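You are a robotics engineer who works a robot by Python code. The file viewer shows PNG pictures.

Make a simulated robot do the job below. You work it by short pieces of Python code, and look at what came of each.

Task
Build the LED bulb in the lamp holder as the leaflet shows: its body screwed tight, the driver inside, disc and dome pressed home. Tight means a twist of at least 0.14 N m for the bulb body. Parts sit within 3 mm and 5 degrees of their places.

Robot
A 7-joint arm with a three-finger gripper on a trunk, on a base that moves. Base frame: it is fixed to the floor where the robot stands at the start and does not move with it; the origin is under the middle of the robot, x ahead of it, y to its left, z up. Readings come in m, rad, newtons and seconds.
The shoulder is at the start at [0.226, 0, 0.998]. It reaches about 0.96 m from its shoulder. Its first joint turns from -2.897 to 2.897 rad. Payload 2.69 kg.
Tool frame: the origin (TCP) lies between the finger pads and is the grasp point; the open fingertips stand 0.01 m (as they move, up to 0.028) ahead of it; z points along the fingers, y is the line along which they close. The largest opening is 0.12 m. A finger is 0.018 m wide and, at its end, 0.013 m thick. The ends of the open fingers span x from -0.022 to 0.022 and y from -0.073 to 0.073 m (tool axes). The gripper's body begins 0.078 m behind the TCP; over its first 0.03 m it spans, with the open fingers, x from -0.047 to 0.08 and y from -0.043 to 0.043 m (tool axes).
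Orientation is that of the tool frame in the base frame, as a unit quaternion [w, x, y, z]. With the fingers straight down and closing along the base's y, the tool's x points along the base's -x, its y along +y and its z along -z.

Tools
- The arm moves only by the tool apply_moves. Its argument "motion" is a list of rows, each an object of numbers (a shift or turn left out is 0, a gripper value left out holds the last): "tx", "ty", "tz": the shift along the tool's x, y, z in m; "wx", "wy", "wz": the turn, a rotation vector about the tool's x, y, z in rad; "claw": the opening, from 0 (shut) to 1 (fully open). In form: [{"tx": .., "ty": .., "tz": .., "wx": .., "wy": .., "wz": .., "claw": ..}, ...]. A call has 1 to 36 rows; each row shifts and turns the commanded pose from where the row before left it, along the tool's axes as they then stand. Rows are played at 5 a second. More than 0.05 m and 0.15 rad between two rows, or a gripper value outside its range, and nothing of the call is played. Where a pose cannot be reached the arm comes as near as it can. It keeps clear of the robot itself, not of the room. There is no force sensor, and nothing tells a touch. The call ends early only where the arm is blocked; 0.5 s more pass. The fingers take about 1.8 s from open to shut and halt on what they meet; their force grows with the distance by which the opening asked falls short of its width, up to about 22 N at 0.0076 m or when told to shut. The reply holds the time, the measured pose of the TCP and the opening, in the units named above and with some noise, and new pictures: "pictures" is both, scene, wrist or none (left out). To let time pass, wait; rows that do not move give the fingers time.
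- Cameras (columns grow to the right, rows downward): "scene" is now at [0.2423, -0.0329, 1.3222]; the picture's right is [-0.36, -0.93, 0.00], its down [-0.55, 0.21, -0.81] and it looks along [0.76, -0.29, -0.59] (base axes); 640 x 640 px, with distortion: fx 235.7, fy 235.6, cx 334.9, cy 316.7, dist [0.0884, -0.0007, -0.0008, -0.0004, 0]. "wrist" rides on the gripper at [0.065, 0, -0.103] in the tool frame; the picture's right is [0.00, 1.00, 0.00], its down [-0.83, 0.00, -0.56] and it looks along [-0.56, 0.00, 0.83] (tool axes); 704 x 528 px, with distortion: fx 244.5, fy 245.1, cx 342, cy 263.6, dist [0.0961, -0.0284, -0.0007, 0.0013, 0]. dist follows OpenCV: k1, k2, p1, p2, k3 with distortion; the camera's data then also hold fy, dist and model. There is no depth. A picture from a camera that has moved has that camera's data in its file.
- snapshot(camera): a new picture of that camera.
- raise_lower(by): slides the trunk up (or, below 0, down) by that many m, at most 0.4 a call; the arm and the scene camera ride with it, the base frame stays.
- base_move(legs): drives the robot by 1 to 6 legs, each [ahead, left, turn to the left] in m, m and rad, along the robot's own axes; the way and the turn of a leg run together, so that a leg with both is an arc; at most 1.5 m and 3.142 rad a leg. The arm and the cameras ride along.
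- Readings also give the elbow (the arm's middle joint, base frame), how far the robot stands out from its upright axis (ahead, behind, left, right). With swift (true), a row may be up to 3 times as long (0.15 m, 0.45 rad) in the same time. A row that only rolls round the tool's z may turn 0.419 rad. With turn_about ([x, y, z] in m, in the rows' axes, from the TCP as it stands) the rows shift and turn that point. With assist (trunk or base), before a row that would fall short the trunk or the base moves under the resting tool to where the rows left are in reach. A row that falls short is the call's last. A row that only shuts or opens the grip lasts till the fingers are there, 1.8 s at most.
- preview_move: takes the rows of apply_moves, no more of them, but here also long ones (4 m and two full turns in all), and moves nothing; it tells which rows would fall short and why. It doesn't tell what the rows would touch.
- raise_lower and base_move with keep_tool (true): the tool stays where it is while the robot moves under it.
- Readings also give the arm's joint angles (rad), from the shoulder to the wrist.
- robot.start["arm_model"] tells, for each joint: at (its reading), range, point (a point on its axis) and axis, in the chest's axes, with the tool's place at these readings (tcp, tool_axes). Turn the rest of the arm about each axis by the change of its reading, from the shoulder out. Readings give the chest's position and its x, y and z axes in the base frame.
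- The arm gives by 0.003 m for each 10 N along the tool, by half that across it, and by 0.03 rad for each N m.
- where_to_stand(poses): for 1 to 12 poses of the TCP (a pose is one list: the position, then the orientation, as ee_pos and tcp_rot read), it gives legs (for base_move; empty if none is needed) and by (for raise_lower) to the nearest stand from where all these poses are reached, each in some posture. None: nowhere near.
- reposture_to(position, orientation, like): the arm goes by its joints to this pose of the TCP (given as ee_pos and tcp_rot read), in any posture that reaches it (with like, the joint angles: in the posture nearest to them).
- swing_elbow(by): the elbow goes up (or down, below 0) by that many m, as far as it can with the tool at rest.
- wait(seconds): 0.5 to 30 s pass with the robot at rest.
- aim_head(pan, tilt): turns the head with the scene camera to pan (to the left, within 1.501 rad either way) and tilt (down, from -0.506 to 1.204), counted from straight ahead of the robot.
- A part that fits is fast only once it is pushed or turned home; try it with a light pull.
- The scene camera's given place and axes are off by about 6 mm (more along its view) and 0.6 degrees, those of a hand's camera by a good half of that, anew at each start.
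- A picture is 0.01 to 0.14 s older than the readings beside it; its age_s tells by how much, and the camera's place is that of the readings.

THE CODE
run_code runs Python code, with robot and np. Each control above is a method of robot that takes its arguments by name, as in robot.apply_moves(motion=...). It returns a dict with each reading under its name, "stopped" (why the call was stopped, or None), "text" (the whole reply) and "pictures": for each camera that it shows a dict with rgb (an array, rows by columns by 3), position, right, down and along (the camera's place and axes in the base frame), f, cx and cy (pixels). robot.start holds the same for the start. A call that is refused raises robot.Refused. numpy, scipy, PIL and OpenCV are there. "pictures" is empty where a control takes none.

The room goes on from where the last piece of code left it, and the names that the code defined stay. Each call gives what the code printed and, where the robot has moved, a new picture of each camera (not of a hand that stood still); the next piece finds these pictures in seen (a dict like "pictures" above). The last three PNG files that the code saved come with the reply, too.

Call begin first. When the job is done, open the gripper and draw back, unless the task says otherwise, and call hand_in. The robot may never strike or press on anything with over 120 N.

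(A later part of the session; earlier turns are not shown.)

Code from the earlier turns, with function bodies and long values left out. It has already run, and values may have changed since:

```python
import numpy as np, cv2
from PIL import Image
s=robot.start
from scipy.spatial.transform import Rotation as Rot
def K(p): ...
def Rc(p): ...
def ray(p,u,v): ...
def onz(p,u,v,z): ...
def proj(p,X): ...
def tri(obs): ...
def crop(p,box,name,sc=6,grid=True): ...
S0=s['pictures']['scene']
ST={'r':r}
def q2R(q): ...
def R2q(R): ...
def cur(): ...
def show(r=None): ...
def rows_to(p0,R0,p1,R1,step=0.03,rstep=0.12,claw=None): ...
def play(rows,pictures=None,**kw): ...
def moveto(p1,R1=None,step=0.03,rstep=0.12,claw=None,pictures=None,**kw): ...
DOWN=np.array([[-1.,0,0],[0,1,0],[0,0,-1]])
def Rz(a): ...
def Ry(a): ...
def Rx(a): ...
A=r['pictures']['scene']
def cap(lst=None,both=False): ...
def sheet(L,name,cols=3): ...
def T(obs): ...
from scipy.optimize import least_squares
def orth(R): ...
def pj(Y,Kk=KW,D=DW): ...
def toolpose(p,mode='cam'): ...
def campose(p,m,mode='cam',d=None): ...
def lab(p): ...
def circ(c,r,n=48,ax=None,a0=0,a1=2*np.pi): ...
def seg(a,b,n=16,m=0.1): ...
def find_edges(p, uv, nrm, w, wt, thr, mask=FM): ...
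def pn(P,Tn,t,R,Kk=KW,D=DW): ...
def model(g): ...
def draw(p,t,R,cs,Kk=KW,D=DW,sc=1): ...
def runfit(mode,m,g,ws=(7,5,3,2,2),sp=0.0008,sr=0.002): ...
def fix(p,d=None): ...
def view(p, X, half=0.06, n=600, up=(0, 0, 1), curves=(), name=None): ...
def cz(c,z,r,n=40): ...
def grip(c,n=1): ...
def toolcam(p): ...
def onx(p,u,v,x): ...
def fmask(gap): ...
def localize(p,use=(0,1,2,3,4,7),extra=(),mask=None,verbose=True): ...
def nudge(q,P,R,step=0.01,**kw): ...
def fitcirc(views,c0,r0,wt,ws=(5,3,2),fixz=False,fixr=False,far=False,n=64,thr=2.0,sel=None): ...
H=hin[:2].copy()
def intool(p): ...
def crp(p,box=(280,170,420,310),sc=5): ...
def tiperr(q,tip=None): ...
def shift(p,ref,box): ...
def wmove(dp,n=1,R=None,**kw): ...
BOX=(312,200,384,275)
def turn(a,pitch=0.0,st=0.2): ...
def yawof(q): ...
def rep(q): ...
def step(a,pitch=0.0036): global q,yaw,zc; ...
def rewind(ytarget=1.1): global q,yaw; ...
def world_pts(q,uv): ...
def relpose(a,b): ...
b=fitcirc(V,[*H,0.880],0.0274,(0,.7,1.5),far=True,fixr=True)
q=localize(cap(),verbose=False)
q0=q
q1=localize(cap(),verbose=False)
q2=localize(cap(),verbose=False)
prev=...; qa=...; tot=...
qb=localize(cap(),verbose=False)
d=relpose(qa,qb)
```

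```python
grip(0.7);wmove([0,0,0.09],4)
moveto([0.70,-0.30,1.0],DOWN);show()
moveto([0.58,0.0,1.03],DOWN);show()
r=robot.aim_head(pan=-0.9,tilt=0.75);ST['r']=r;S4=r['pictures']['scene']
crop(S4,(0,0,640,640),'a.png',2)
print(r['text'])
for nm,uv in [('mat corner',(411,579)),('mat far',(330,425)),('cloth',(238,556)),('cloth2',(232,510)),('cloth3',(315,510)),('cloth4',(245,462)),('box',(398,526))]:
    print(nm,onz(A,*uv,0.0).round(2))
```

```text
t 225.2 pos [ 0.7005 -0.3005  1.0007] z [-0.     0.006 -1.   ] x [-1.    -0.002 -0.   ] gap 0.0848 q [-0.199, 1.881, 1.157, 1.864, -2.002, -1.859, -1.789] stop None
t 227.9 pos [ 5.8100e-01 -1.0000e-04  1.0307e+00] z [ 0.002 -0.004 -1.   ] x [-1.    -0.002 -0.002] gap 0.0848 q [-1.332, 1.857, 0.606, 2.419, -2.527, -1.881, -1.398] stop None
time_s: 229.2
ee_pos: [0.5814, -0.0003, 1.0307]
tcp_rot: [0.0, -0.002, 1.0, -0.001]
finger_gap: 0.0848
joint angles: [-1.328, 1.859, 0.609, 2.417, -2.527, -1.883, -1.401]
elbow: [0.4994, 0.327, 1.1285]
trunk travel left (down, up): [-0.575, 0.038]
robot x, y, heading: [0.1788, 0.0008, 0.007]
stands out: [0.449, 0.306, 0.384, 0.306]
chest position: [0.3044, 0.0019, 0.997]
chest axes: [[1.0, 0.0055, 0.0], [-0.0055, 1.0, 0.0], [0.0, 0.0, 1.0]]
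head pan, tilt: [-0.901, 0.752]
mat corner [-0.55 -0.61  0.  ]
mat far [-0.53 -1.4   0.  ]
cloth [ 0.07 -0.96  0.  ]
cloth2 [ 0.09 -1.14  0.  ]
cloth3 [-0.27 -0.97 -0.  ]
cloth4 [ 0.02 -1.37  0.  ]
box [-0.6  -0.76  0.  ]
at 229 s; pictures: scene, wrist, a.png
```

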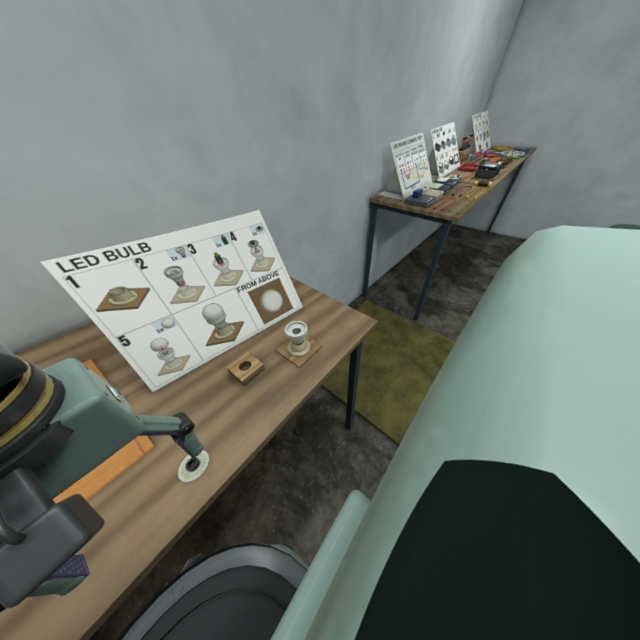

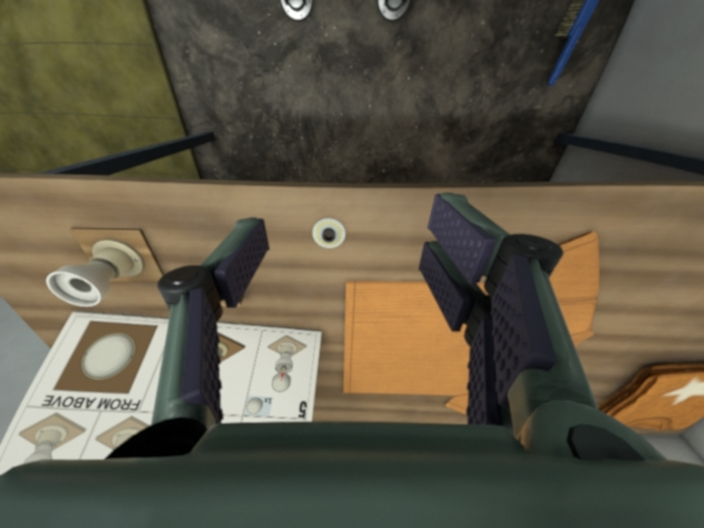

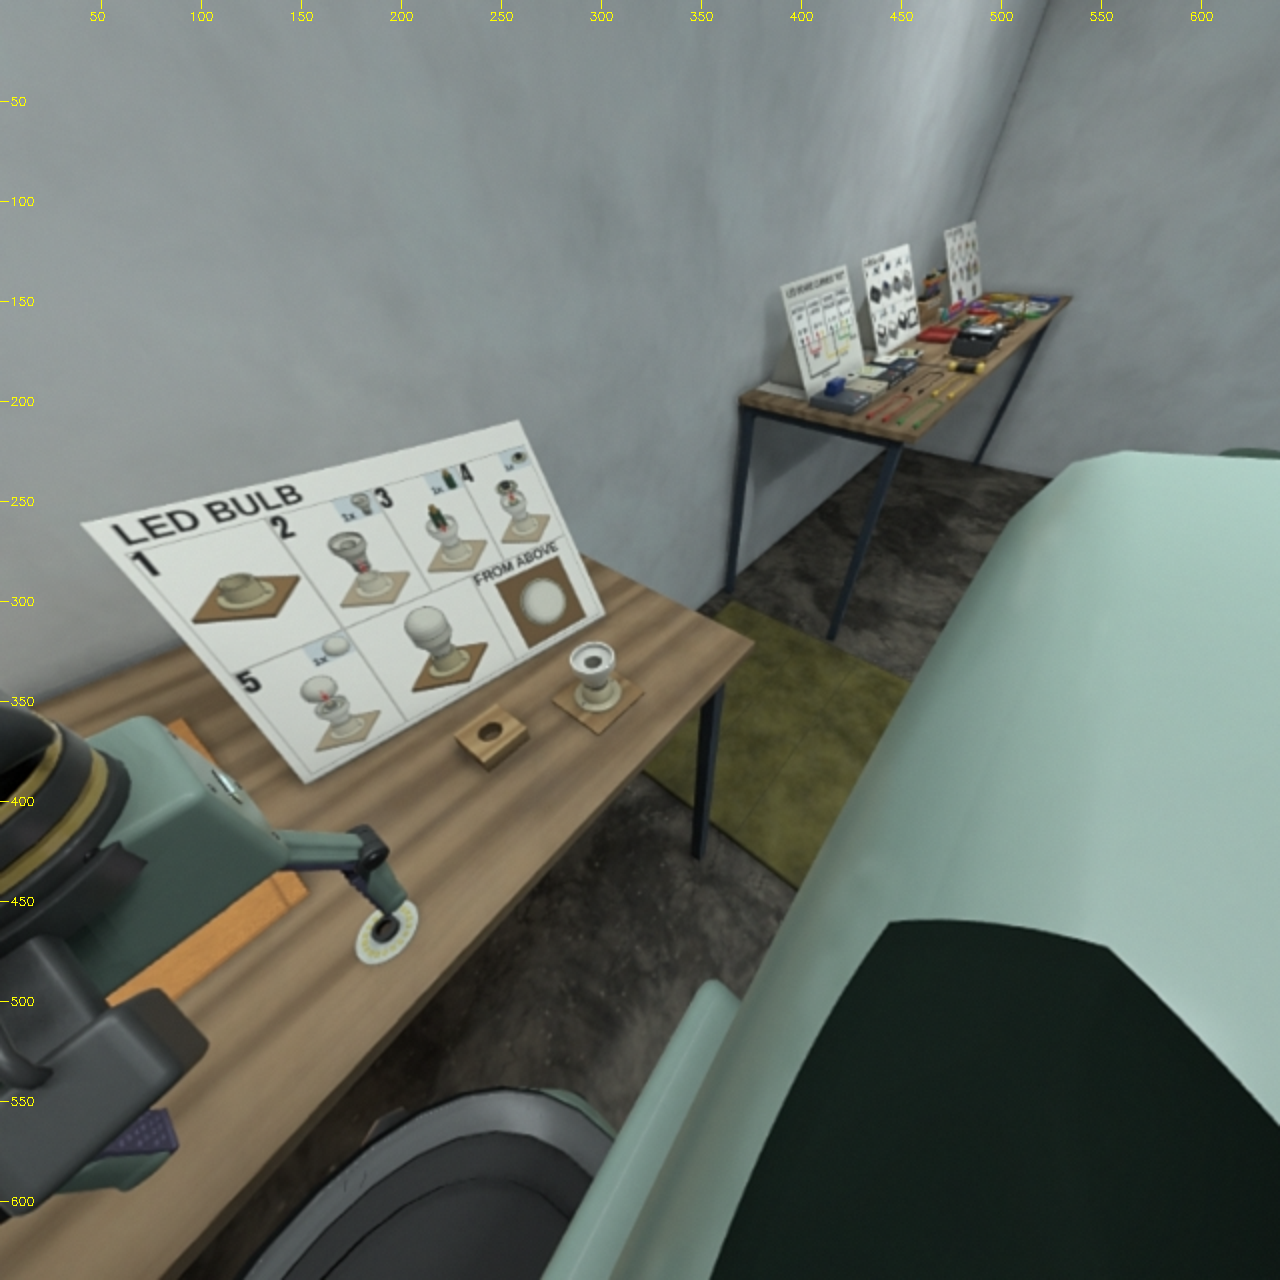

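```python
for nm,uv in [('leg1',(349,428)),('t2 leg front',(416,319)),('t2 leg back',(365,296)),('mat corner',(366,300)),('mat near edge',(398,444)),('mat near edge2',(322,387))]:
    print(nm,onz(S4,*uv,0.0).round(2))
print('t2 corner',onz(S4,456,218,0.8).round(2),onz(S4,370,199,0.8).round(2),'t1 corner',onz(S4,377,322,0.8).round(3))
# top-down floor map
def topdown(p,z,x0,x1,y0,y1,res=0.0025):
    X,Y=np.meshgrid(np.arange(x1,x0,-res),np.arange(y1,y0,-res),indexing='ij')
    Pc=(np.c_[X.ravel(),Y.ravel(),np.full(X.size,z)]-p['position'])@Rc(p)
    bad=(Pc[:,2]<0.01)|(np.hypot(Pc[:,0],Pc[:,1])>1.8*Pc[:,2])
    uv=pj(Pc,K(p),np.array(p['dist'],float));uv[bad]=-10;uv=uv.reshape(*X.shape,2).astype(np.float32)
    im=cv2.remap(p['rgb'],uv[...,0],uv[...,1],cv2.INTER_LINEAR)
    for x in np.arange(np.ceil(x0*5)/5,x1,0.2):
        i=int((x1-x)/res);cv2.line(im,(0,i),(im.shape[1],i),(255,255,0),1);cv2.putText(im,'x%.1f'%x,(2,i-2),0,.4,(255,255,0),1)
    for y in np.arange(np.ceil(y0*5)/5,y1,0.2):
        i=int((y1-y)/res);cv2.line(im,(i,0),(i,im.shape[0]),(255,255,0),1);cv2.putText(im,'y%.1f'%y,(i+2,12),0,.4,(255,255,0),1)
    return {'rgb':im}
sheet([topdown(p,0,-0.7,1.4,-1.8,0.0) for p in (A,S0)],'a.png',2)
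AM=s['arm_model']
def fk(qq,chest=None):
    Rm=np.eye(3);t=np.zeros(3);pts=[]
    for i in range(7):
        a=np.array(AM['axis'][i]);P=np.array(AM['point'][i]);pts.append(Rm@P+t)
        Ri=Rot.from_rotvec(a*(qq[i]-AM['at'][i])).as_matrix()
        t=t+Rm@(P-Ri@P);Rm=Rm@Ri
    tcp=Rm@np.array(AM['tcp'])+t;Rt=Rm@np.array(AM['tool_axes']).T
    pts=np.array(pts+[tcp])
    if chest is not None: pts=pts@chest[1].T+chest[0];Rt=chest[1]@Rt
    return pts,Rt
def chestof(r): return np.array(r['chest position']),np.array(r['chest axes']).T
print(fk(r['joint angles'],chestof(r))[0].round(3))
```

```text
leg1 [ 0.66 -0.53  0.  ]
t2 leg front [ 0.74 -1.54  0.  ]
t2 leg back [ 1.22 -1.54  0.  ]
mat corner [ 1.18 -1.5   0.  ]
mat near edge [ 0.42 -0.62  0.  ]
mat near edge2 [ 0.93 -0.62  0.  ]
t2 corner [ 0.71 -1.5   0.8 ] [ 1.25 -1.5   0.8 ] t1 corner [ 0.613 -0.553  0.8  ]
[[ 0.404  0.002  1.097]
 [ 0.404  0.002  0.997]
 [ 0.429  0.103  1.028]
 [ 0.503  0.325  1.127]
 [ 0.541  0.229  1.19 ]
 [ 0.581  0.     1.266]
 [ 0.581 -0.     1.196]
 [ 0.581 -0.     1.03 ]]
at 229 s; pictures: a.png
```

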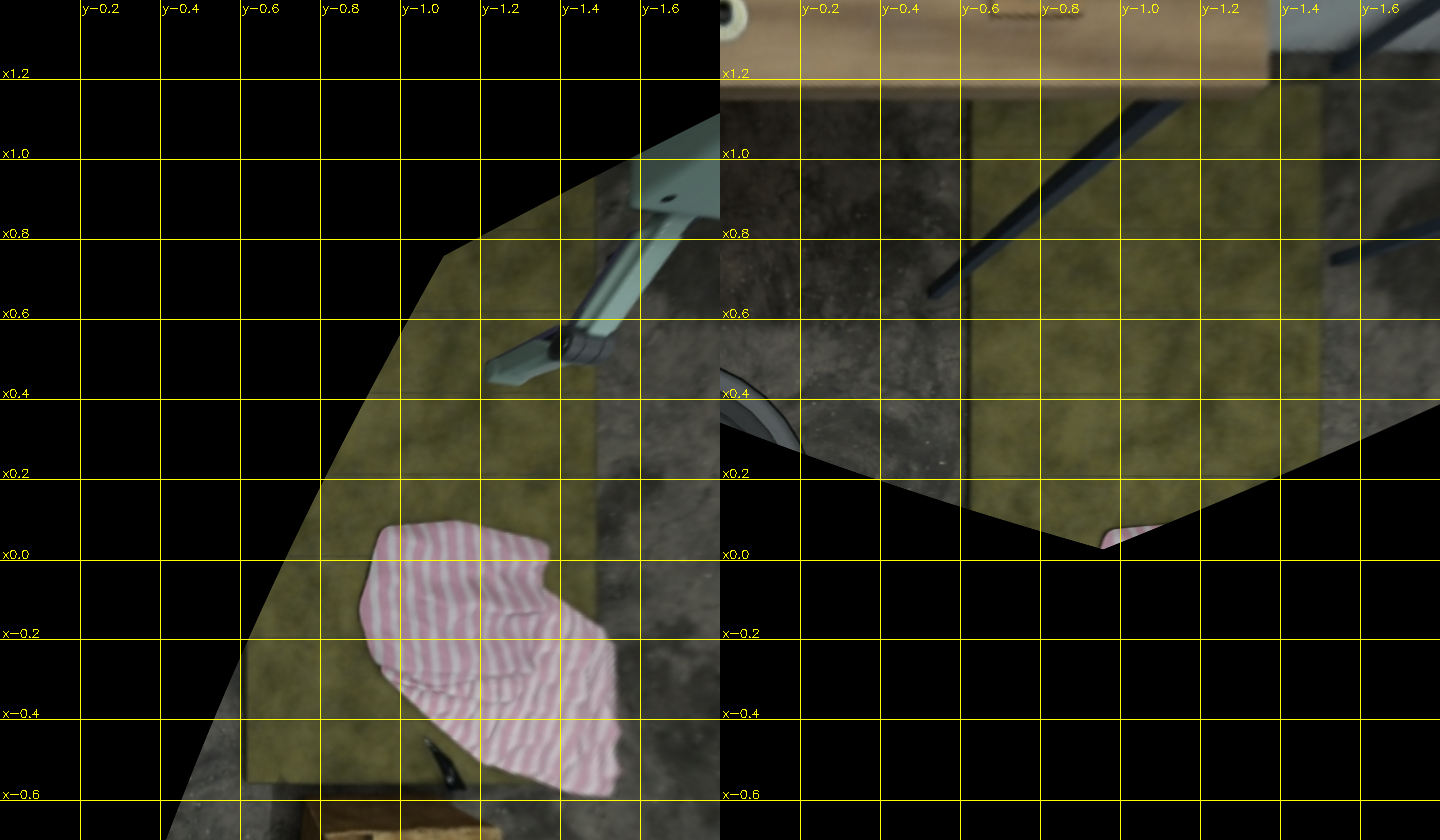

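```python
DRV=np.array([1.21,-0.455]);DOM=np.array([1.145,-0.338])
for nm,PP in [('drv',[[*DRV,0.84]]),('dome',[[*DOM,0.84]]),('both',[[*DRV,0.84],[*DOM,0.84],[*DRV,1.0],[*DOM,1.0]]),('all',[[*DRV,0.84],[*DOM,0.84],[*H,0.9]])]:
    for yw in (0,1.57):
        r_=robot.where_to_stand(poses=[[float(v) for v in P]+R2q(Rz(yw)@DOWN) for P in PP]);print(nm,yw,r_['text'])
sheet([view(S0,[0.3,-0.62,0],0.25,700),view(A,[-0.5,-0.62,0],0.25,700)],'a.png',2)
```

```text
drv 0 legs: [[0.3, -0.225, 0.0]]
by: 0.0
drv 1.57 legs: [[0.3, -0.225, 0.0]]
by: 0.0
dome 0 legs: [[0.225, -0.15, 0.0]]
by: 0.0
dome 1.57 legs: [[0.225, -0.15, 0.0]]
by: 0.0
both 0 legs: [[0.3, -0.225, 0.0]]
by: 0.0
both 1.57 legs: [[0.3, -0.225, 0.0]]
by: 0.0
all 0 legs: [[0.3, -0.075, 0.0]]
by: 0.0
all 1.57 legs: [[0.3, -0.075, 0.0]]
by: 0.0
at 229 s; pictures: scene, wrist, a.png
```

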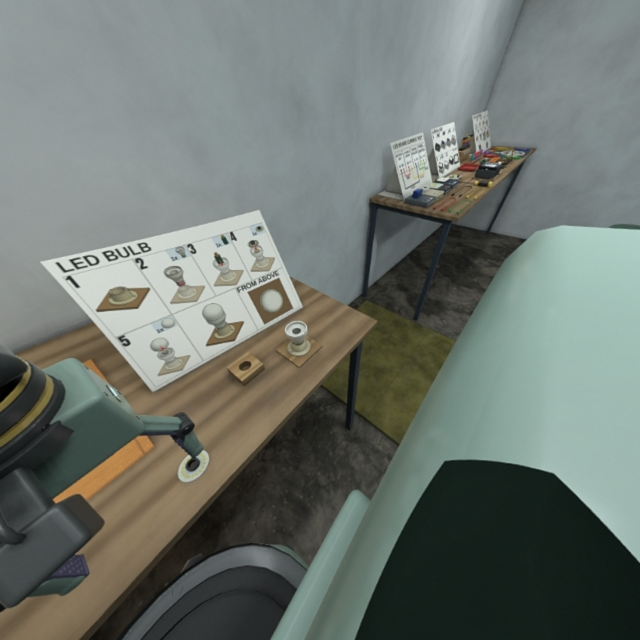

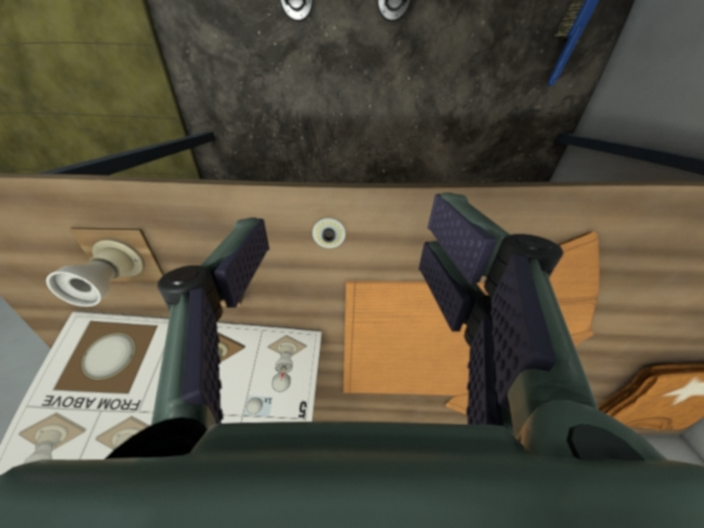

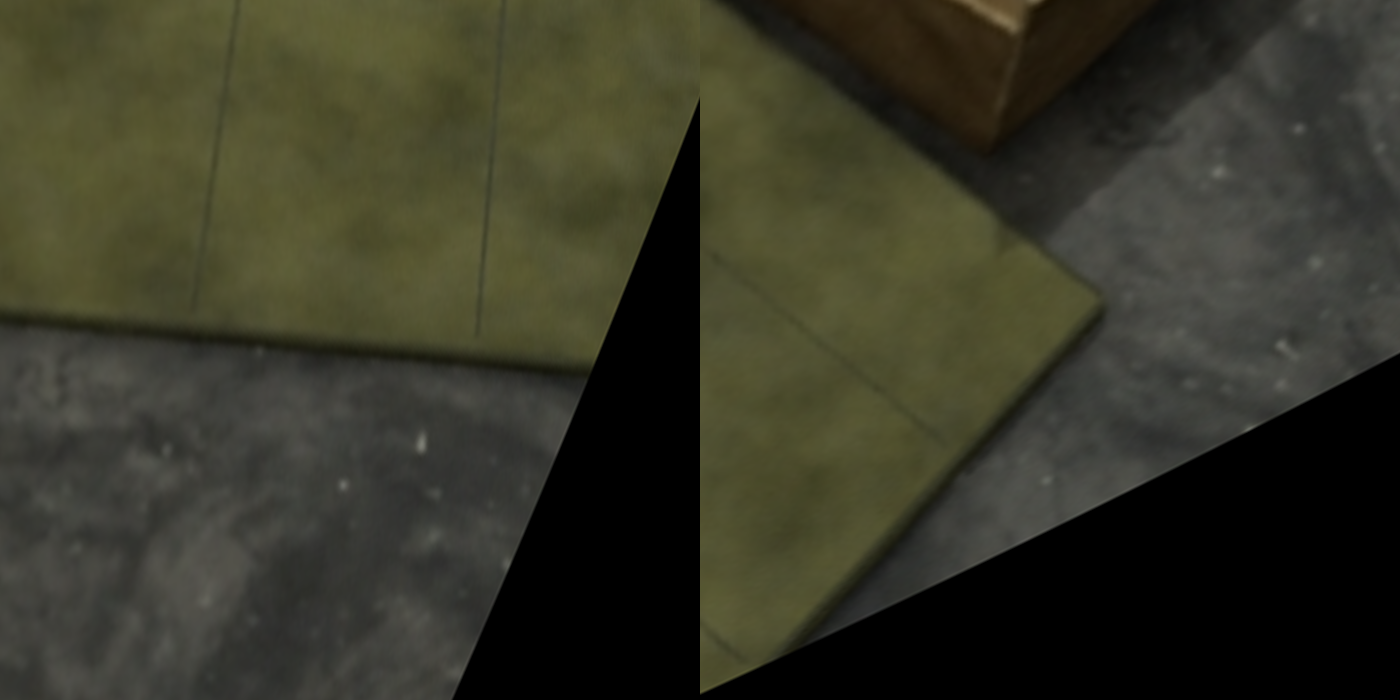

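```python
r=robot.aim_head(pan=-0.3,tilt=0.7);ST['r']=r
p0,R0=cur()
P1=np.array([0.62,-0.30,1.02]);R1=Rz(-1.2)@DOWN
P2=np.array([0.42,-0.55,0.98]);R2=Rz(-2.6)@DOWN
P3=np.array([0.36,-0.52,0.98]);R3=Rz(-4.2)@Ry(-0.2)@DOWN
rows=rows_to(p0,R0,P1,R1,0.04,0.14)+rows_to(P1,R1,P2,R2,0.04,0.14)+rows_to(P2,R2,P3,R3,0.04,0.14)
print(len(rows));t=robot.preview_move(motion=rows[:36])['text'];print(t)
if 'every row' in t and len(rows)<=36:
    play(rows);pr=fix(cap());show()
    Image.fromarray(pr['rgb'][::-1,::-1]).resize((1408,1056),Image.LANCZOS).save('a.png')
```

```text
31
every row is in reach
t 237.4 pos [ 0.3582 -0.5202  0.9795] z [-0.103  0.178 -0.979] x [ 0.478 -0.854 -0.206] gap 0.0848 q [0.897, 1.866, 1.358, 1.361, -2.033, -1.887, 1.824] stop None
at 237 s; pictures: scene, wrist, a.png
```

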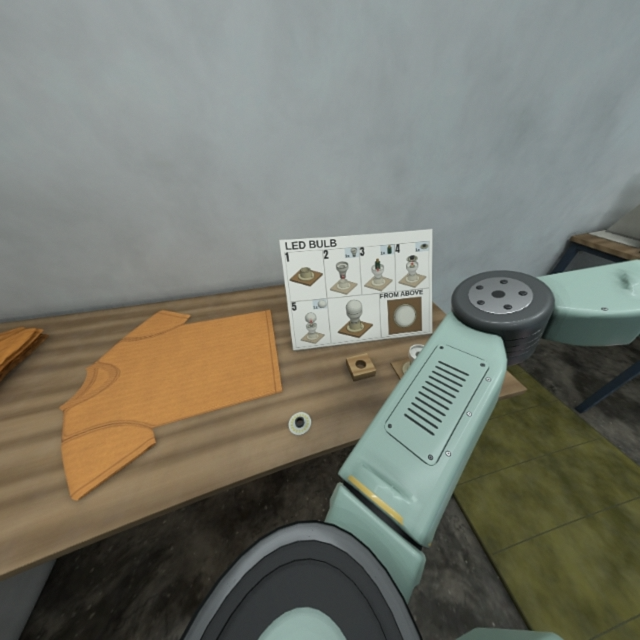

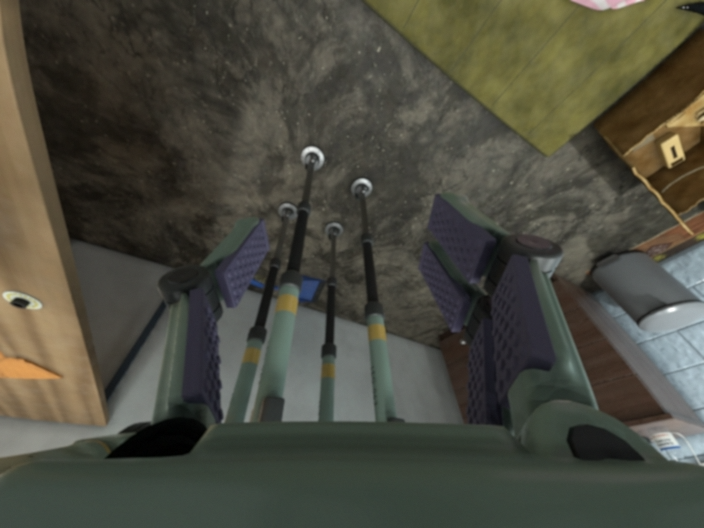

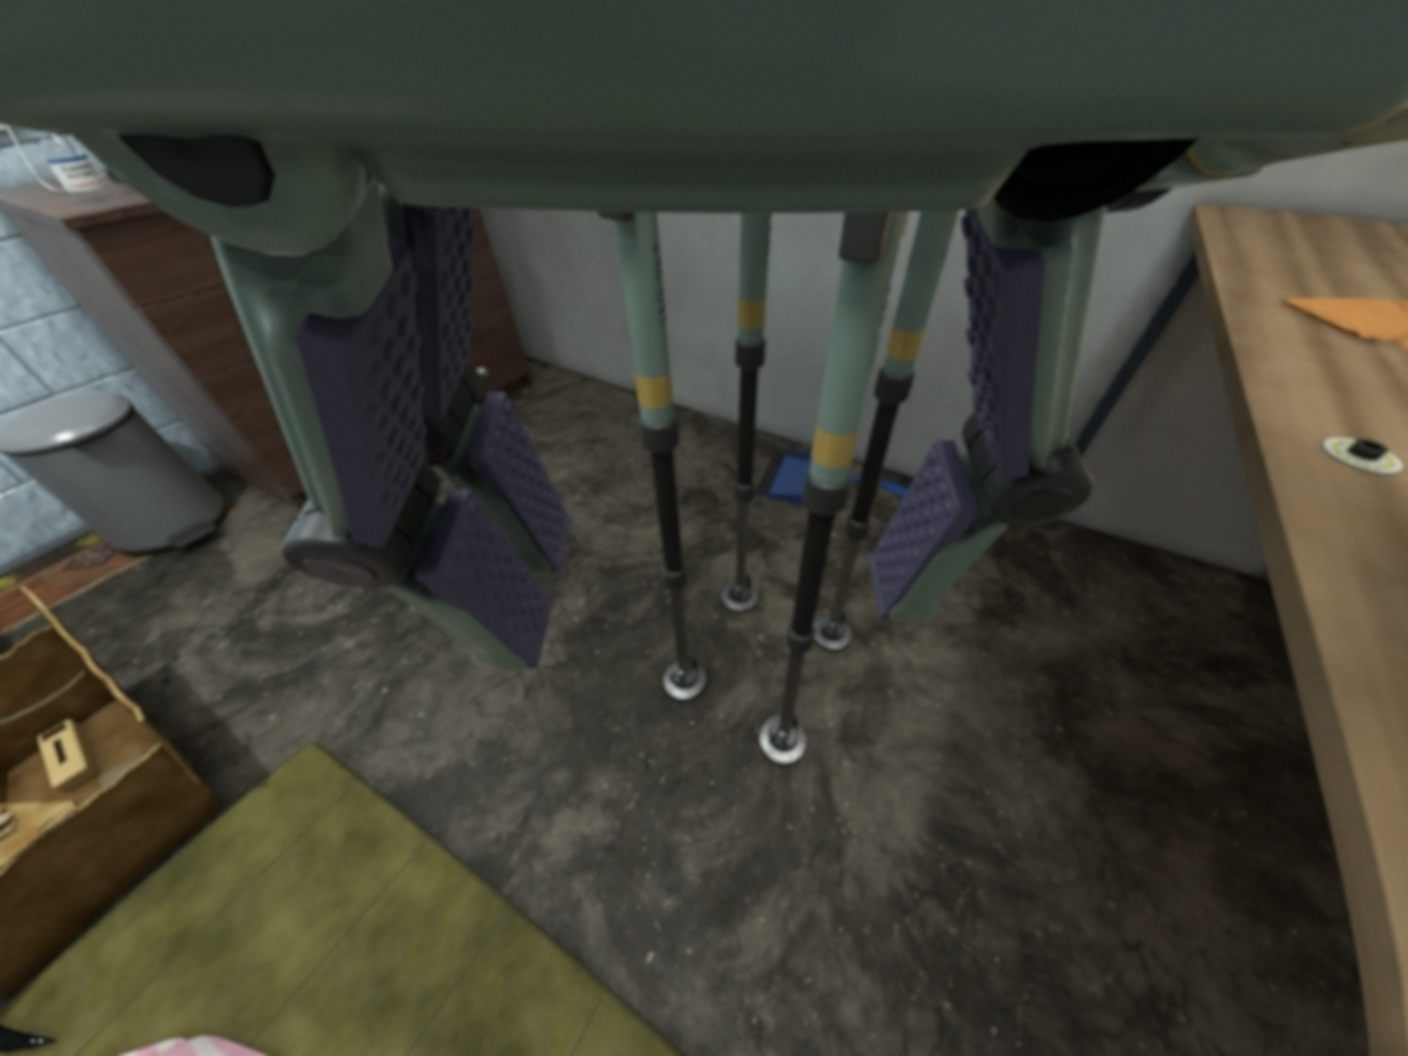

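```python
print([onz(pr,*uv,0.01).round(3) for uv in [(313,158),(362,188),(287,211),(334,230)]])
R4=Rz(-4.2)@Ry(-0.7)@DOWN
p0,R0=cur();rows=rows_to(p0,R0,np.array([0.34,-0.48,0.96]),R4)
t=robot.preview_move(motion=rows)['text'];print(t)
if 'every row' in t:
    play(rows);pr2=fix(cap());show()
    cv=[circ([0.179,0.001,z],rr,60)[0] for z,rr in((0.8,0.17),(0.8,0.306))]+[[[0.179+dx,0.001,z] for dx in np.arange(0,0.31,0.05) for z in (0.7,0.8,0.9,1.0)]]
    view(pr2,[0.25,0,0.85],0.5,1100,curves=cv,name='a.png')
```

```text
[array([ 0.291, -0.15 ,  0.01 ]), array([ 0.037, -0.138,  0.01 ]), array([0.296, 0.151, 0.01 ]), array([0.036, 0.138, 0.01 ])]
every row is in reach
t 239.1 pos [ 0.3405 -0.4789  0.9601] z [-0.312  0.558 -0.769] x [ 0.375 -0.671 -0.639] gap 0.0848 q [0.937, 1.74, 1.417, 1.225, -2.372, -2.011, 1.792] stop None
at 239 s; pictures: scene, wrist, a.png
```

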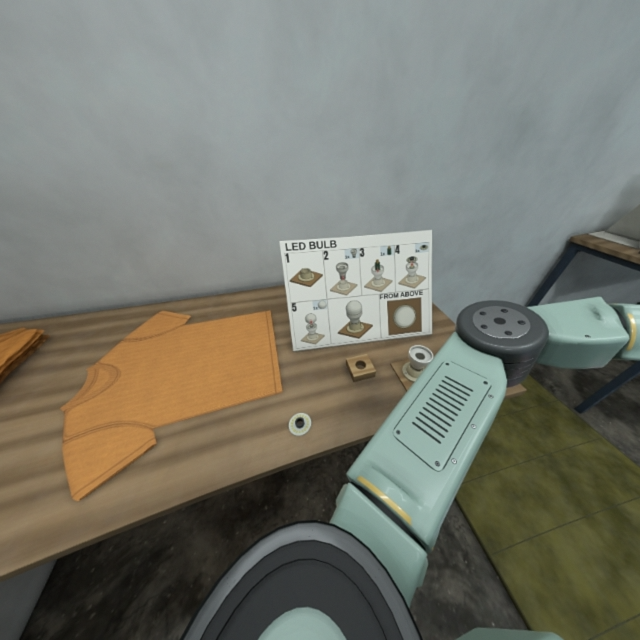

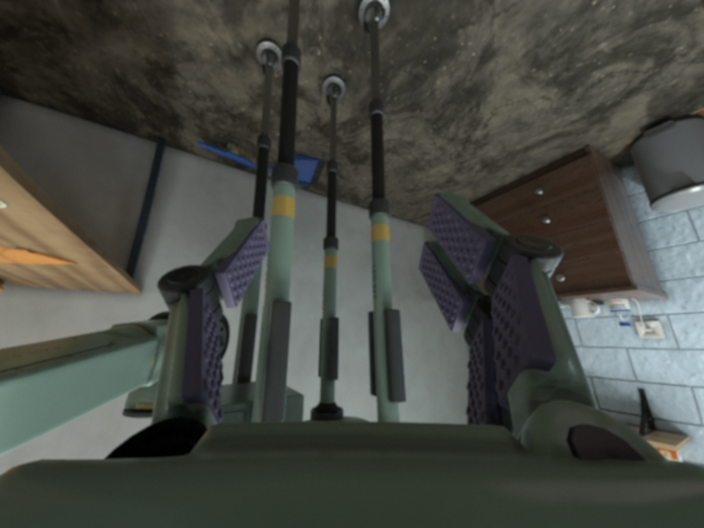

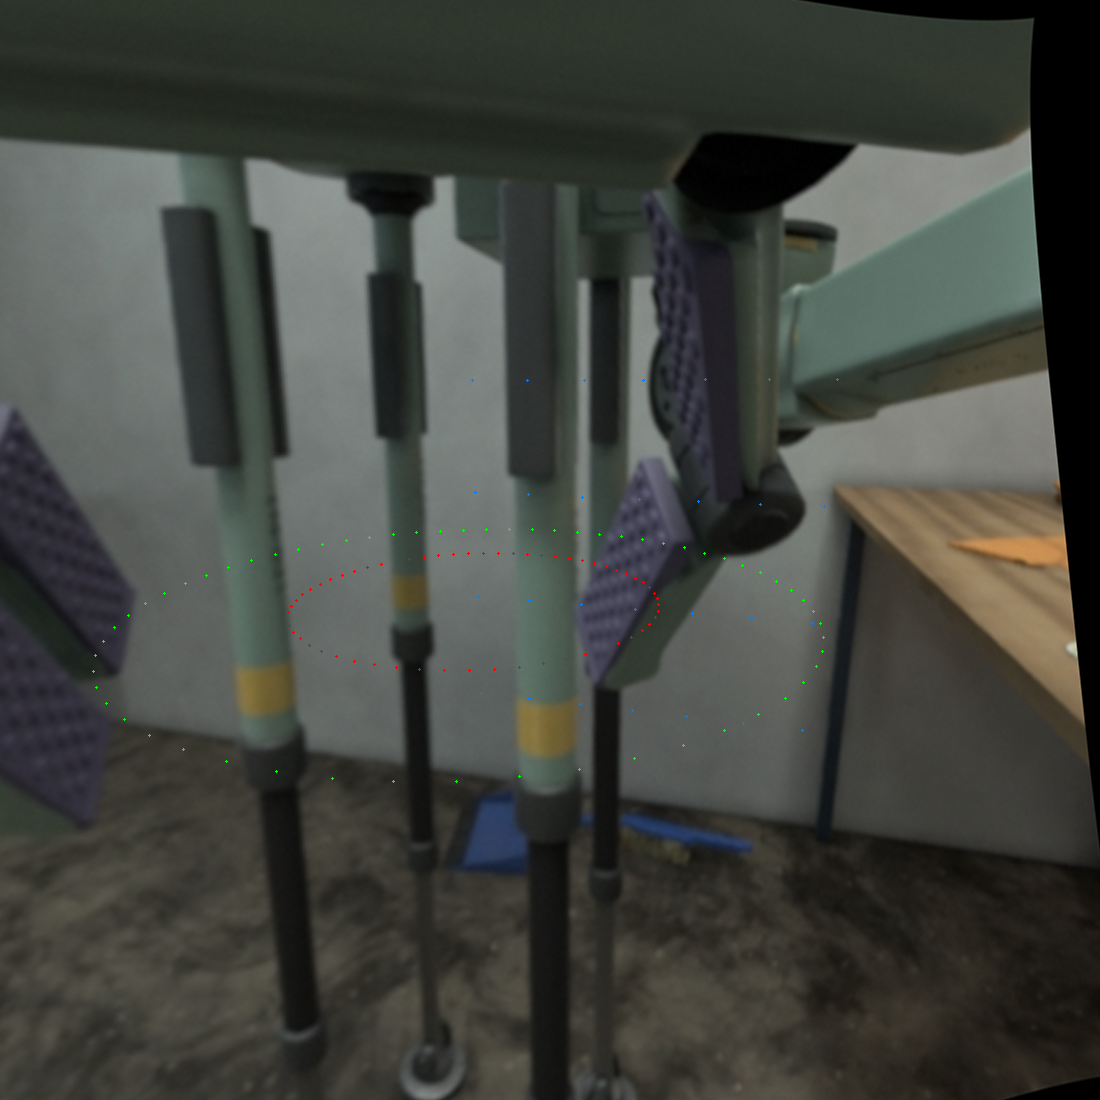

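```python
LB=np.array([[0.888,-0.040,0.80],[0.8405,-0.466,0.80],[0.984,-0.478,1.072],[1.028,-0.058,1.072]])
uu,vv=np.meshgrid(np.linspace(0,1,45),np.linspace(0,1,16));uu=uu.ravel()[:,None];vv=vv.ravel()[:,None]
LP=(LB[0]*(1-uu)+LB[1]*uu)*(1-vv)+(LB[3]*(1-uu)+LB[2]*uu)*vv
def segd(P,a,b):
    t=np.clip((P-a)@(b-a)/((b-a)@(b-a)+1e-12),0,1);return np.linalg.norm(P-a-t[:,None]*(b-a),axis=1).min()
def clear(qq,ch):
    p,R=fk(qq,ch)
    caps={'upper':(p[1],p[3],0.055),'elb':(p[3],p[4],0.055),'fore':(p[4],p[5],0.047),'wrist':(p[5],p[7]-0.1*R[:,2],0.055),'cam':(p[7]+R@[0.07,0,-0.11],p[7]+R@[0.07,0,-0.12],0.035),'fing':(p[7]+R@[0,0.055,0],p[7]+R@[0,-0.055,0],0.025)}
    return {k:round(segd(LP,a,b)-r,3) for k,(a,b,r) in caps.items()}
LO=np.array(AM['range'])[:,0]+0.05;HI=np.array(AM['range'])[:,1]-0.05
def chest_at(x,y,h,z=1.03): return np.array([x,y,z])+Rz(h)@[0.126,0,0],Rz(h)
def ik(P,R,ch,q0,q2=None,w=0.02):
    def f(x):
        p,Rt=fk(x,ch);return np.r_[(p[7]-P)*10,Rot.from_matrix(R.T@Rt).as_rotvec()*2,w*(1.3-p[3][2]) if q2 is None else (x[1]-q2)]
    so=least_squares(f,np.clip(q0,LO+1e-3,HI-1e-3),bounds=(LO,HI));return so.x,np.linalg.norm(so.fun[:6])
qL=np.array([-0.3,1.9,1.3,1.8,-1.9,-1.7,-1.5])
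qR=qL*[-1,1,-1,1,-1,1,-1]
for (x,y,h) in [(0.43,-0.40,0),(0.43,-0.3,0),(0.43,-0.15,0),(0.38,-0.40,0)]:
    ch=chest_at(x,y,h)
    for nm,P in(('drv',[*DRV,0.845]),('dom',[*DOM,0.835])):
        for sn,q0_ in(('L',qL),('R',qR)):
            for q2 in(1.9,2.1):
                qq,e=ik(np.array(P),DOWN,ch,q0_,q2);c=clear(qq,ch)
                print((x,y),nm,sn,q2,'e',round(e,3),qq.round(2),'elbow',fk(qq,ch)[0][3].round(2),min(c.items(),key=lambda a:a[1]))
```

```text
(0.43, -0.4) drv L 1.9 e 0.0 [-0.67  1.9   1.78  1.57 -1.91 -1.37 -0.83] elbow [ 0.95 -0.21  1.14] ('elb', np.float64(0.006))
(0.43, -0.4) drv L 2.1 e 0.0 [-0.59  2.1   2.02  1.57 -2.15 -1.18 -0.74] elbow [ 0.94 -0.25  1.2 ] ('elb', np.float64(0.052))
(0.43, -0.4) drv R 1.9 e 0.0 [ 0.87  1.9  -1.78  1.57  1.91 -1.37  0.64] elbow [ 0.9  -0.64  1.14] ('fore', np.float64(0.078))
(0.43, -0.4) drv R 2.1 e 0.0 [ 0.79  2.1  -2.02  1.57  2.15 -1.18  0.54] elbow [ 0.9 -0.6  1.2] ('fore', np.float64(0.082))
(0.43, -0.4) dom L 1.9 e 0.0 [-1.03  1.9   1.72  1.83 -1.86 -1.35 -0.74] elbow [ 0.86 -0.12  1.14] ('fore', np.float64(-0.008))
(0.43, -0.4) dom L 2.1 e 0.0 [-0.98  2.1   1.91  1.83 -2.04 -1.15 -0.66] elbow [ 0.86 -0.16  1.2 ] ('fore', np.float64(0.019))
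(0.43, -0.4) dom R 1.9 e 0.0 [ 0.78  1.9  -1.72  1.83  1.86 -1.35  0.99] elbow [ 0.92 -0.62  1.14] ('fore', np.float64(0.027))
(0.43, -0.4) dom R 2.1 e 0.0 [ 0.72  2.1  -1.91  1.83  2.04 -1.15  0.91] elbow [ 0.92 -0.58  1.2 ] ('fore', np.float64(0.046))
(0.43, -0.3) drv L 1.9 e 0.0 [-0.45  1.9   1.81  1.49 -1.93 -1.37 -0.96] elbow [ 0.98 -0.18  1.14] ('elb', np.float64(0.008))
(0.43, -0.3) drv L 2.1 e 0.0 [-0.36  2.1   2.08  1.49 -2.19 -1.18 -0.86] elbow [ 0.97 -0.22  1.2 ] ('elb', np.float64(0.056))
(0.43, -0.3) drv R 1.9 e 0.0 [ 1.    1.9  -1.81  1.49  1.93 -1.37  0.42] elbow [ 0.87 -0.57  1.14] ('elb', np.float64(0.039))
(0.43, -0.3) drv R 2.1 e 0.0 [ 0.91  2.1  -2.08  1.49  2.19 -1.18  0.31] elbow [ 0.88 -0.53  1.2 ] ('fore', np.float64(0.056))
(0.43, -0.3) dom L 1.9 e 0.0 [-0.83  1.9   1.72  1.84 -1.86 -1.35 -0.95] elbow [ 0.91 -0.07  1.14] ('fore', np.float64(-0.001))
(0.43, -0.3) dom L 2.1 e 0.0 [-0.78  2.1   1.9   1.84 -2.04 -1.15 -0.87] elbow [ 0.9 -0.1  1.2] ('fore', np.float64(0.028))
(0.43, -0.3) dom R 1.9 e 0.0 [ 0.99  1.9  -1.72  1.84  1.86 -1.35  0.8 ] elbow [ 0.87 -0.57  1.14] ('fore', np.float64(0.002))
(0.43, -0.3) dom R 2.1 e 0.0 [ 0.93  2.1  -1.9   1.84  2.04 -1.15  0.72] elbow [ 0.87 -0.53  1.2 ] ('fore', np.float64(0.031))
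(0.43, -0.15) drv L 1.9 e 0.0 [-0.05  1.9   1.93  1.2  -2.02 -1.38 -1.04] elbow [ 1.   -0.16  1.13] ('elb', np.float64(0.006))
(0.43, -0.15) drv L 2.1 e 0.0 [ 0.08  2.1   2.34  1.2  -2.41 -1.19 -0.89] elbow [ 0.98 -0.2   1.19] ('elb', np.float64(0.055))
(0.43, -0.15) drv R 1.9 e 0.0 [ 1.06  1.9  -1.93  1.2   2.02 -1.38  0.03] elbow [ 0.85 -0.43  1.13] ('elb', np.float64(0.003))
(0.43, -0.15) drv R 2.1 e 0.0 [ 0.92  2.1  -2.34  1.2   2.41 -1.19 -0.11] elbow [ 0.87 -0.39  1.19] ('fore', np.float64(0.044))
(0.43, -0.15) dom L 1.9 e 0.0 [-0.47  1.9   1.76  1.71 -1.88 -1.35 -1.17] elbow [ 0.98 -0.03  1.14] ('elb', np.float64(0.002))
(0.43, -0.15) dom L 2.1 e 0.0 [-0.4   2.1   1.97  1.71 -2.09 -1.16 -1.09] elbow [ 0.96 -0.05  1.2 ] ('fore', np.float64(0.042))
(0.43, -0.15) dom R 1.9 e 0.0 [ 1.21  1.9  -1.76  1.71  1.88 -1.35  0.44] elbow [ 0.81 -0.46  1.14] ('fore', np.float64(-0.011))
(0.43, -0.15) dom R 2.1 e 0.0 [ 1.14  2.1  -1.97  1.71  2.09 -1.16  0.35] elbow [ 0.82 -0.42  1.2 ] ('fore', np.float64(0.016))
(0.38, -0.4) drv L 1.9 e 0.0 [-0.55  1.9   1.87  1.34 -1.97 -1.38 -0.7 ] elbow [ 0.92 -0.25  1.14] ('elb', np.float64(0.003))
(0.38, -0.4) drv L 2.1 e 0.0 [-0.44  2.1   2.2   1.34 -2.29 -1.19 -0.58] elbow [ 0.91 -0.29  1.19] ('elb', np.float64(0.047))
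(0.38, -0.4) drv R 1.9 e 0.0 [ 0.73  1.9  -1.87  1.34  1.97 -1.38  0.52] elbow [ 0.89 -0.6   1.14] ('fore', np.float64(0.057))
(0.38, -0.4) drv R 2.1 e 0.0 [ 0.62  2.1  -2.19  1.34  2.29 -1.19  0.4 ] elbow [ 0.88 -0.56  1.19] ('fore', np.float64(0.064))
(0.38, -0.4) dom L 1.9 e 0.0 [-0.91  1.9   1.79  1.64 -1.89 -1.35 -0.65] elbow [ 0.84 -0.15  1.14] ('fore', np.float64(-0.011))
(0.38, -0.4) dom L 2.1 e 0.0 [-0.84  2.1   2.02  1.64 -2.12 -1.16 -0.56] elbow [ 0.84 -0.19  1.2 ] ('fore', np.float64(0.016))
(0.38, -0.4) dom R 1.9 e 0.0 [ 0.68  1.9  -1.78  1.64  1.89 -1.35  0.88] elbow [ 0.89 -0.59  1.14] ('fore', np.float64(0.01))
(0.38, -0.4) dom R 2.1 e 0.0 [ 0.61  2.1  -2.02  1.64  2.12 -1.16  0.79] elbow [ 0.89 -0.56  1.2 ] ('fore', np.float64(0.035))
at 239 s; pictures: none, as the robot has not moved
```

```python
LEGS=np.array([[0.115,0.15,0],[0.115,-0.15,0],[-0.143,0.138,0],[-0.143,-0.138,0]])
for h in (0,-0.3,-0.6,-1.2,-1.57):
    Lg=LEGS@Rz(h).T
    x=0.617-0.06-Lg[:,0].max();y=-0.61+0.06-Lg[:,1].min()
    ch=chest_at(x,y,h);sh=ch[0]+ch[1]@[0.1,0,0]
    out=[]
    for nm,P,R in(('drv',[*DRV,0.845],DOWN),('dom',[*DOM,0.835],DOWN),('domtilt',[*DOM,0.835],Rx(0.25)@DOWN)):
        for q2 in(1.7,1.9,2.1):
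            qq,e=ik(np.array(P),R,ch,qR+[h,0,0,0,0,0,0],q2);c=clear(qq,ch);out.append((nm,q2,round(e,2),float(min(c.values()))))
    print(h,round(x,3),round(y,3),sh.round(2),out)
```

```text
0 0.442 -0.4 [ 0.67 -0.4   1.03] [('drv', 1.7, np.float64(0.0), 0.082), ('drv', 1.9, np.float64(0.0), 0.082), ('drv', 2.1, np.float64(0.0), 0.085), ('dom', 1.7, np.float64(0.0), 0.025), ('dom', 1.9, np.float64(0.0), 0.031), ('dom', 2.1, np.float64(0.0), 0.048), ('domtilt', 1.7, np.float64(0.0), 0.036), ('domtilt', 1.9, np.float64(0.0), 0.036), ('domtilt', 2.1, np.float64(0.0), 0.043)]
-0.3 0.403 -0.373 [ 0.62 -0.44  1.03] [('drv', 1.7, np.float64(0.0), 0.077), ('drv', 1.9, np.float64(0.0), 0.076), ('drv', 2.1, np.float64(0.0), 0.078), ('dom', 1.7, np.float64(0.0), 0.016), ('dom', 1.9, np.float64(0.0), 0.023), ('dom', 2.1, np.float64(0.0), 0.042), ('domtilt', 1.7, np.float64(0.0), 0.032), ('domtilt', 1.9, np.float64(0.0), 0.031), ('domtilt', 2.1, np.float64(0.0), 0.039)]
-0.6 0.377 -0.361 [ 0.56 -0.49  1.03] [('drv', 1.7, np.float64(0.0), 0.063), ('drv', 1.9, np.float64(0.0), 0.061), ('drv', 2.1, np.float64(0.0), 0.061), ('dom', 1.7, np.float64(0.0), -0.001), ('dom', 1.9, np.float64(0.0), 0.01), ('dom', 2.1, np.float64(0.0), 0.033), ('domtilt', 1.7, np.float64(0.0), 0.023), ('domtilt', 1.9, np.float64(0.0), 0.022), ('domtilt', 2.1, np.float64(0.0), 0.03)]
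-1.2 0.376 -0.388 [ 0.46 -0.6   1.03] [('drv', 1.7, np.float64(0.29), -0.013), ('drv', 1.9, np.float64(0.3), -0.005), ('drv', 2.1, np.float64(0.34), 0.006), ('dom', 1.7, np.float64(0.08), -0.043), ('dom', 1.9, np.float64(0.12), -0.028), ('dom', 2.1, np.float64(0.19), -0.018), ('domtilt', 1.7, np.float64(0.0), -0.042), ('domtilt', 1.9, np.float64(0.05), -0.024), ('domtilt', 2.1, np.float64(0.13), -0.015)]
-1.57 0.407 -0.435 [ 0.41 -0.66  1.03] [('drv', 1.7, np.float64(0.69), -0.005), ('drv', 1.9, np.float64(0.7), -0.003), ('drv', 2.1, np.float64(0.71), -0.0), ('dom', 1.7, np.float64(0.54), -0.042), ('dom', 1.9, np.float64(0.54), -0.045), ('dom', 2.1, np.float64(0.56), -0.041), ('domtilt', 1.7, np.float64(0.4), -0.038), ('domtilt', 1.9, np.float64(0.41), -0.042), ('domtilt', 2.1, np.float64(0.43), -0.043)]
at 239 s; pictures: none, as the robot has not moved
```

```python
r=robot.base_move(legs=[[-0.33,0,0]]);ST['r']=r;show();print(r['robot x, y, heading'])
p0,R0=cur()
P1=p0+[0.08,-0.03,0.03];R1=Rz(-2.8)@DOWN
P2=np.array([0.36,-0.33,1.02]);R2=Rz(-1.2)@DOWN
P3=np.array([0.48,0.0,1.02]);R3=DOWN
rows=rows_to(p0,R0,P1,R1,0.04,0.14)+rows_to(P1,R1,P2,R2,0.04,0.14)+rows_to(P2,R2,P3,R3,0.04,0.14)
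t=robot.preview_move(motion=rows[:36])['text'];print(len(rows),t)
if 'every row' in t:
    play(rows);show()
    ch=chestof(ST['r']);qq,e=ik(P3,DOWN,ch,qR,1.9);print(qq.round(2),e)
    try:
        r=robot.reposture_to(position=[float(v) for v in P3],orientation=R2q(DOWN),like=[float(v) for v in qq]);ST['r']=r;print(r['text'])
    except robot.Refused as ex: print('refused',ex)
```

```text
t 241.5 pos [ 0.0114 -0.481   0.9596] z [-0.311  0.558 -0.769] x [ 0.374 -0.672 -0.639] gap 0.0848 q [0.937, 1.74, 1.417, 1.225, -2.37, -2.009, 1.794] stop None
[-0.1536, -0.0008, 0.006]
33 every row is in reach
t 248.6 pos [4.7770e-01 1.0000e-03 1.0205e+00] z [-0.002 -0.002 -1.   ] x [-1.    -0.004  0.002] gap 0.0848 q [-1.061, 1.963, 1.143, 1.895, -2.096, -1.813, -0.986] stop None
[ 1.03  1.9  -1.11  1.89  2.05 -1.87  1.01] 1.1481842687345262e-11
refused it found no way there; nothing moved
at 249 s; pictures: scene, wrist
```

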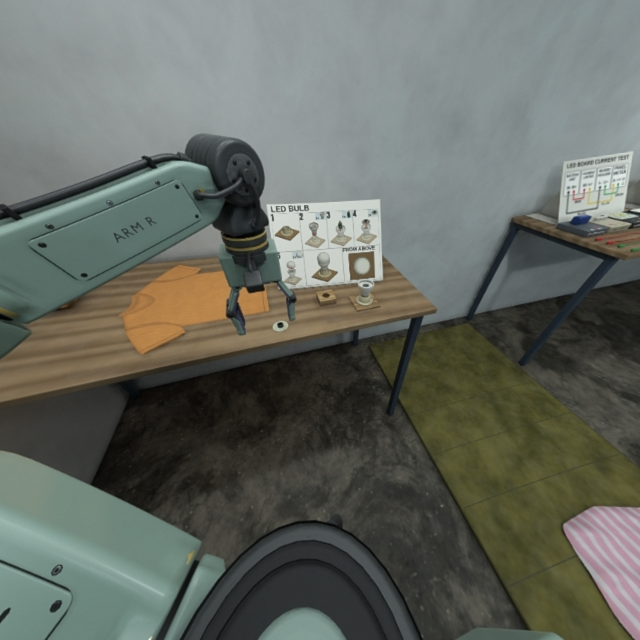

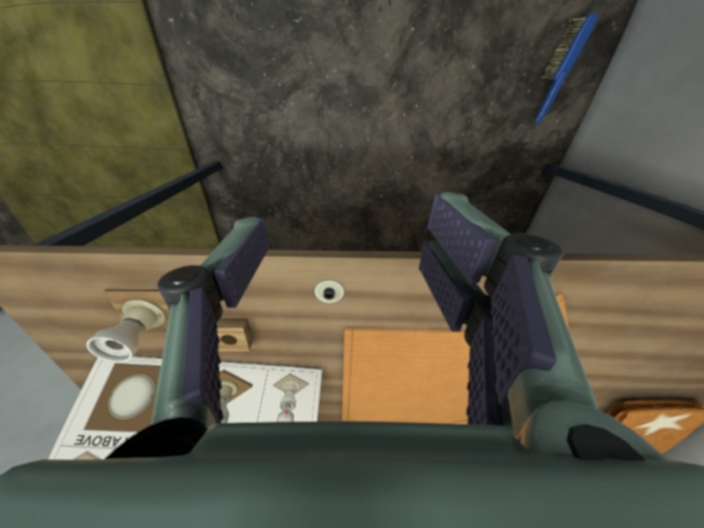

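```python
r=robot.base_move(legs=[[-0.17,0,0]]);ST['r']=r
p0,R0=cur();P4=np.array([0.60,0.0,1.05]);R4=Ry(-1.57)@DOWN
rows=rows_to(p0,R0,P4,R4,0.04,0.14);t=robot.preview_move(motion=rows)['text'];print(t)
if 'every row' in t:
    play(rows);show();qc=np.array(ST['r']['joint angles'])
    like=qc*[-1,1,-1,1,-1,1,-1]
    try:
        r=robot.reposture_to(position=[float(v) for v in P4],orientation=R2q(R4),like=[float(v) for v in like]);ST['r']=r;print(r['text'])
    except robot.Refused as ex: print('refused',ex)
```

```text
every row is in reach
t 253.8 pos [ 6.0070e-01 -5.0000e-04  1.0504e+00] z [ 1.    -0.001 -0.006] x [-0.006  0.004 -1.   ] gap 0.0848 q [-0.96, 1.546, 1.415, 1.948, -0.143, -0.995, -1.381] stop None
time_s: 260.2
ee_pos: [0.6019, 0.0003, 1.0502]
tcp_rot: [0.707, -0.001, 0.707, 0.001]
finger_gap: 0.0848
joint angles: [0.967, 1.553, -1.388, 1.944, 0.166, -0.991, 1.361]
elbow: [0.1386, -0.2753, 0.9835]
trunk travel left (down, up): [-0.578, 0.035]
robot x, y, heading: [-0.3206, -0.0011, 0.003]
stands out: [0.944, 0.306, 0.306, 0.347]
chest position: [-0.1955, 0.0001, 0.9833]
chest axes: [[1.0, 0.0042, 0.0], [-0.0042, 1.0, 0.0], [0.0, 0.0, 1.0]]
head pan, tilt: [-0.3, 0.702]
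at 260 s; pictures: scene, wrist
```

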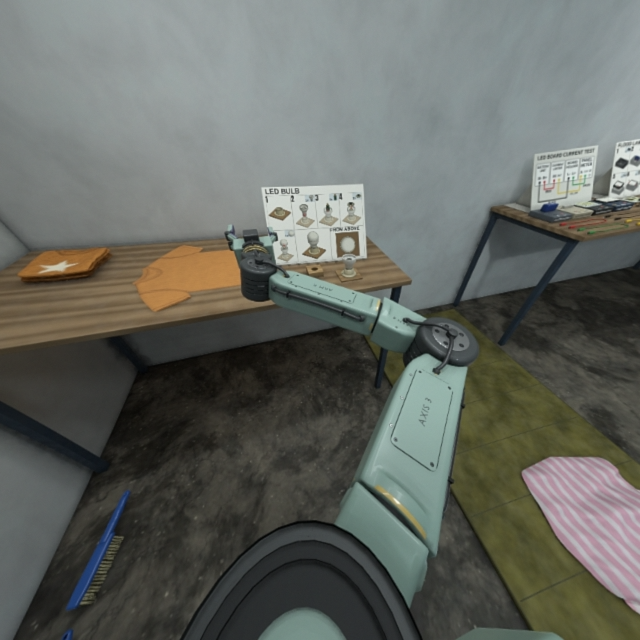

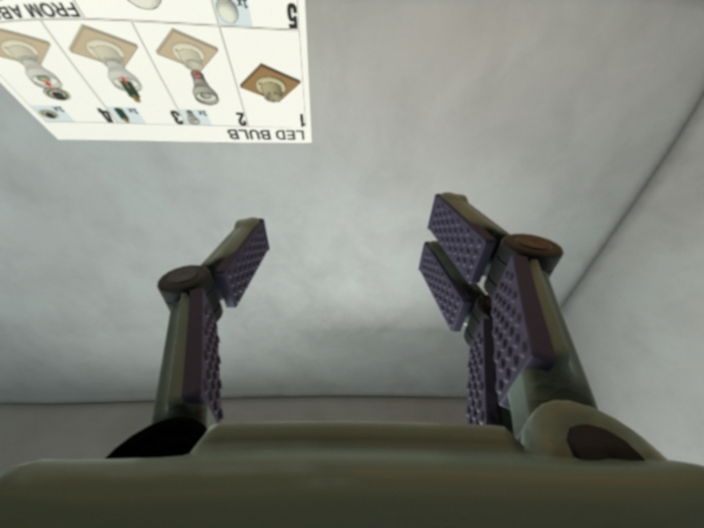

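```python
p0,R0=cur();P5=np.array([0.26,-0.22,1.03]);R5=Rz(0.5)@DOWN
rows=rows_to(p0,R0,P5,R5,0.04,0.14);t=robot.preview_move(motion=rows)['text'];print(t)
if 'every row' in t:
    play(rows);show()
    r=robot.raise_lower(by=0.033);ST['r']=r;print(r['text'])
    r=robot.base_move(legs=[[0.42,0,0],[0,-0.385,0],[0.2,0,0]]);ST['r']=r;print(r['text'])
```

```text
every row is in reach
t 263.2 pos [ 0.2573 -0.2194  1.0293] z [-0.     0.002 -1.   ] x [-0.879 -0.477 -0.   ] gap 0.0848 q [1.573, 1.936, -1.105, 1.827, 2.07, -1.89, -0.068] stop None
time_s: 264.3
ee_pos: [0.257, -0.2184, 1.0636]
tcp_rot: [0.0, -0.246, 0.969, 0.001]
finger_gap: 0.0848
joint angles: [1.573, 1.943, -1.107, 1.824, 2.073, -1.89, -0.07]
elbow: [-0.0597, -0.3315, 1.1687]
trunk travel left (down, up): [-0.602, 0.011]
robot x, y, heading: [-0.3205, -0.0011, 0.003]
stands out: [0.626, 0.306, 0.306, 0.403]
chest position: [-0.1947, -0.0008, 1.0223]
chest axes: [[1.0, 0.0042, -0.0001], [-0.0042, 1.0, 0.0], [0.0001, 0.0, 1.0]]
head pan, tilt: [-0.3, 0.702]
time_s: 271.5
ee_pos: [0.8863, -0.5941, 1.0627]
tcp_rot: [0.0, -0.249, 0.968, 0.001]
finger_gap: 0.0848
joint angles: [1.573, 1.943, -1.107, 1.822, 2.073, -1.89, -0.07]
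elbow: [0.5663, -0.7107, 1.1714]
trunk travel left (down, up): [-0.601, 0.012]
robot x, y, heading: [0.3087, -0.3807, 0.01]
stands out: [0.626, 0.306, 0.306, 0.403]
chest position: [0.4332, -0.3776, 1.0233]
chest axes: [[0.9999, 0.0115, -0.0002], [-0.0115, 0.9999, 0.0], [0.0002, 0.0, 1.0]]
head pan, tilt: [-0.3, 0.702]
at 272 s; pictures: scene, wrist
```

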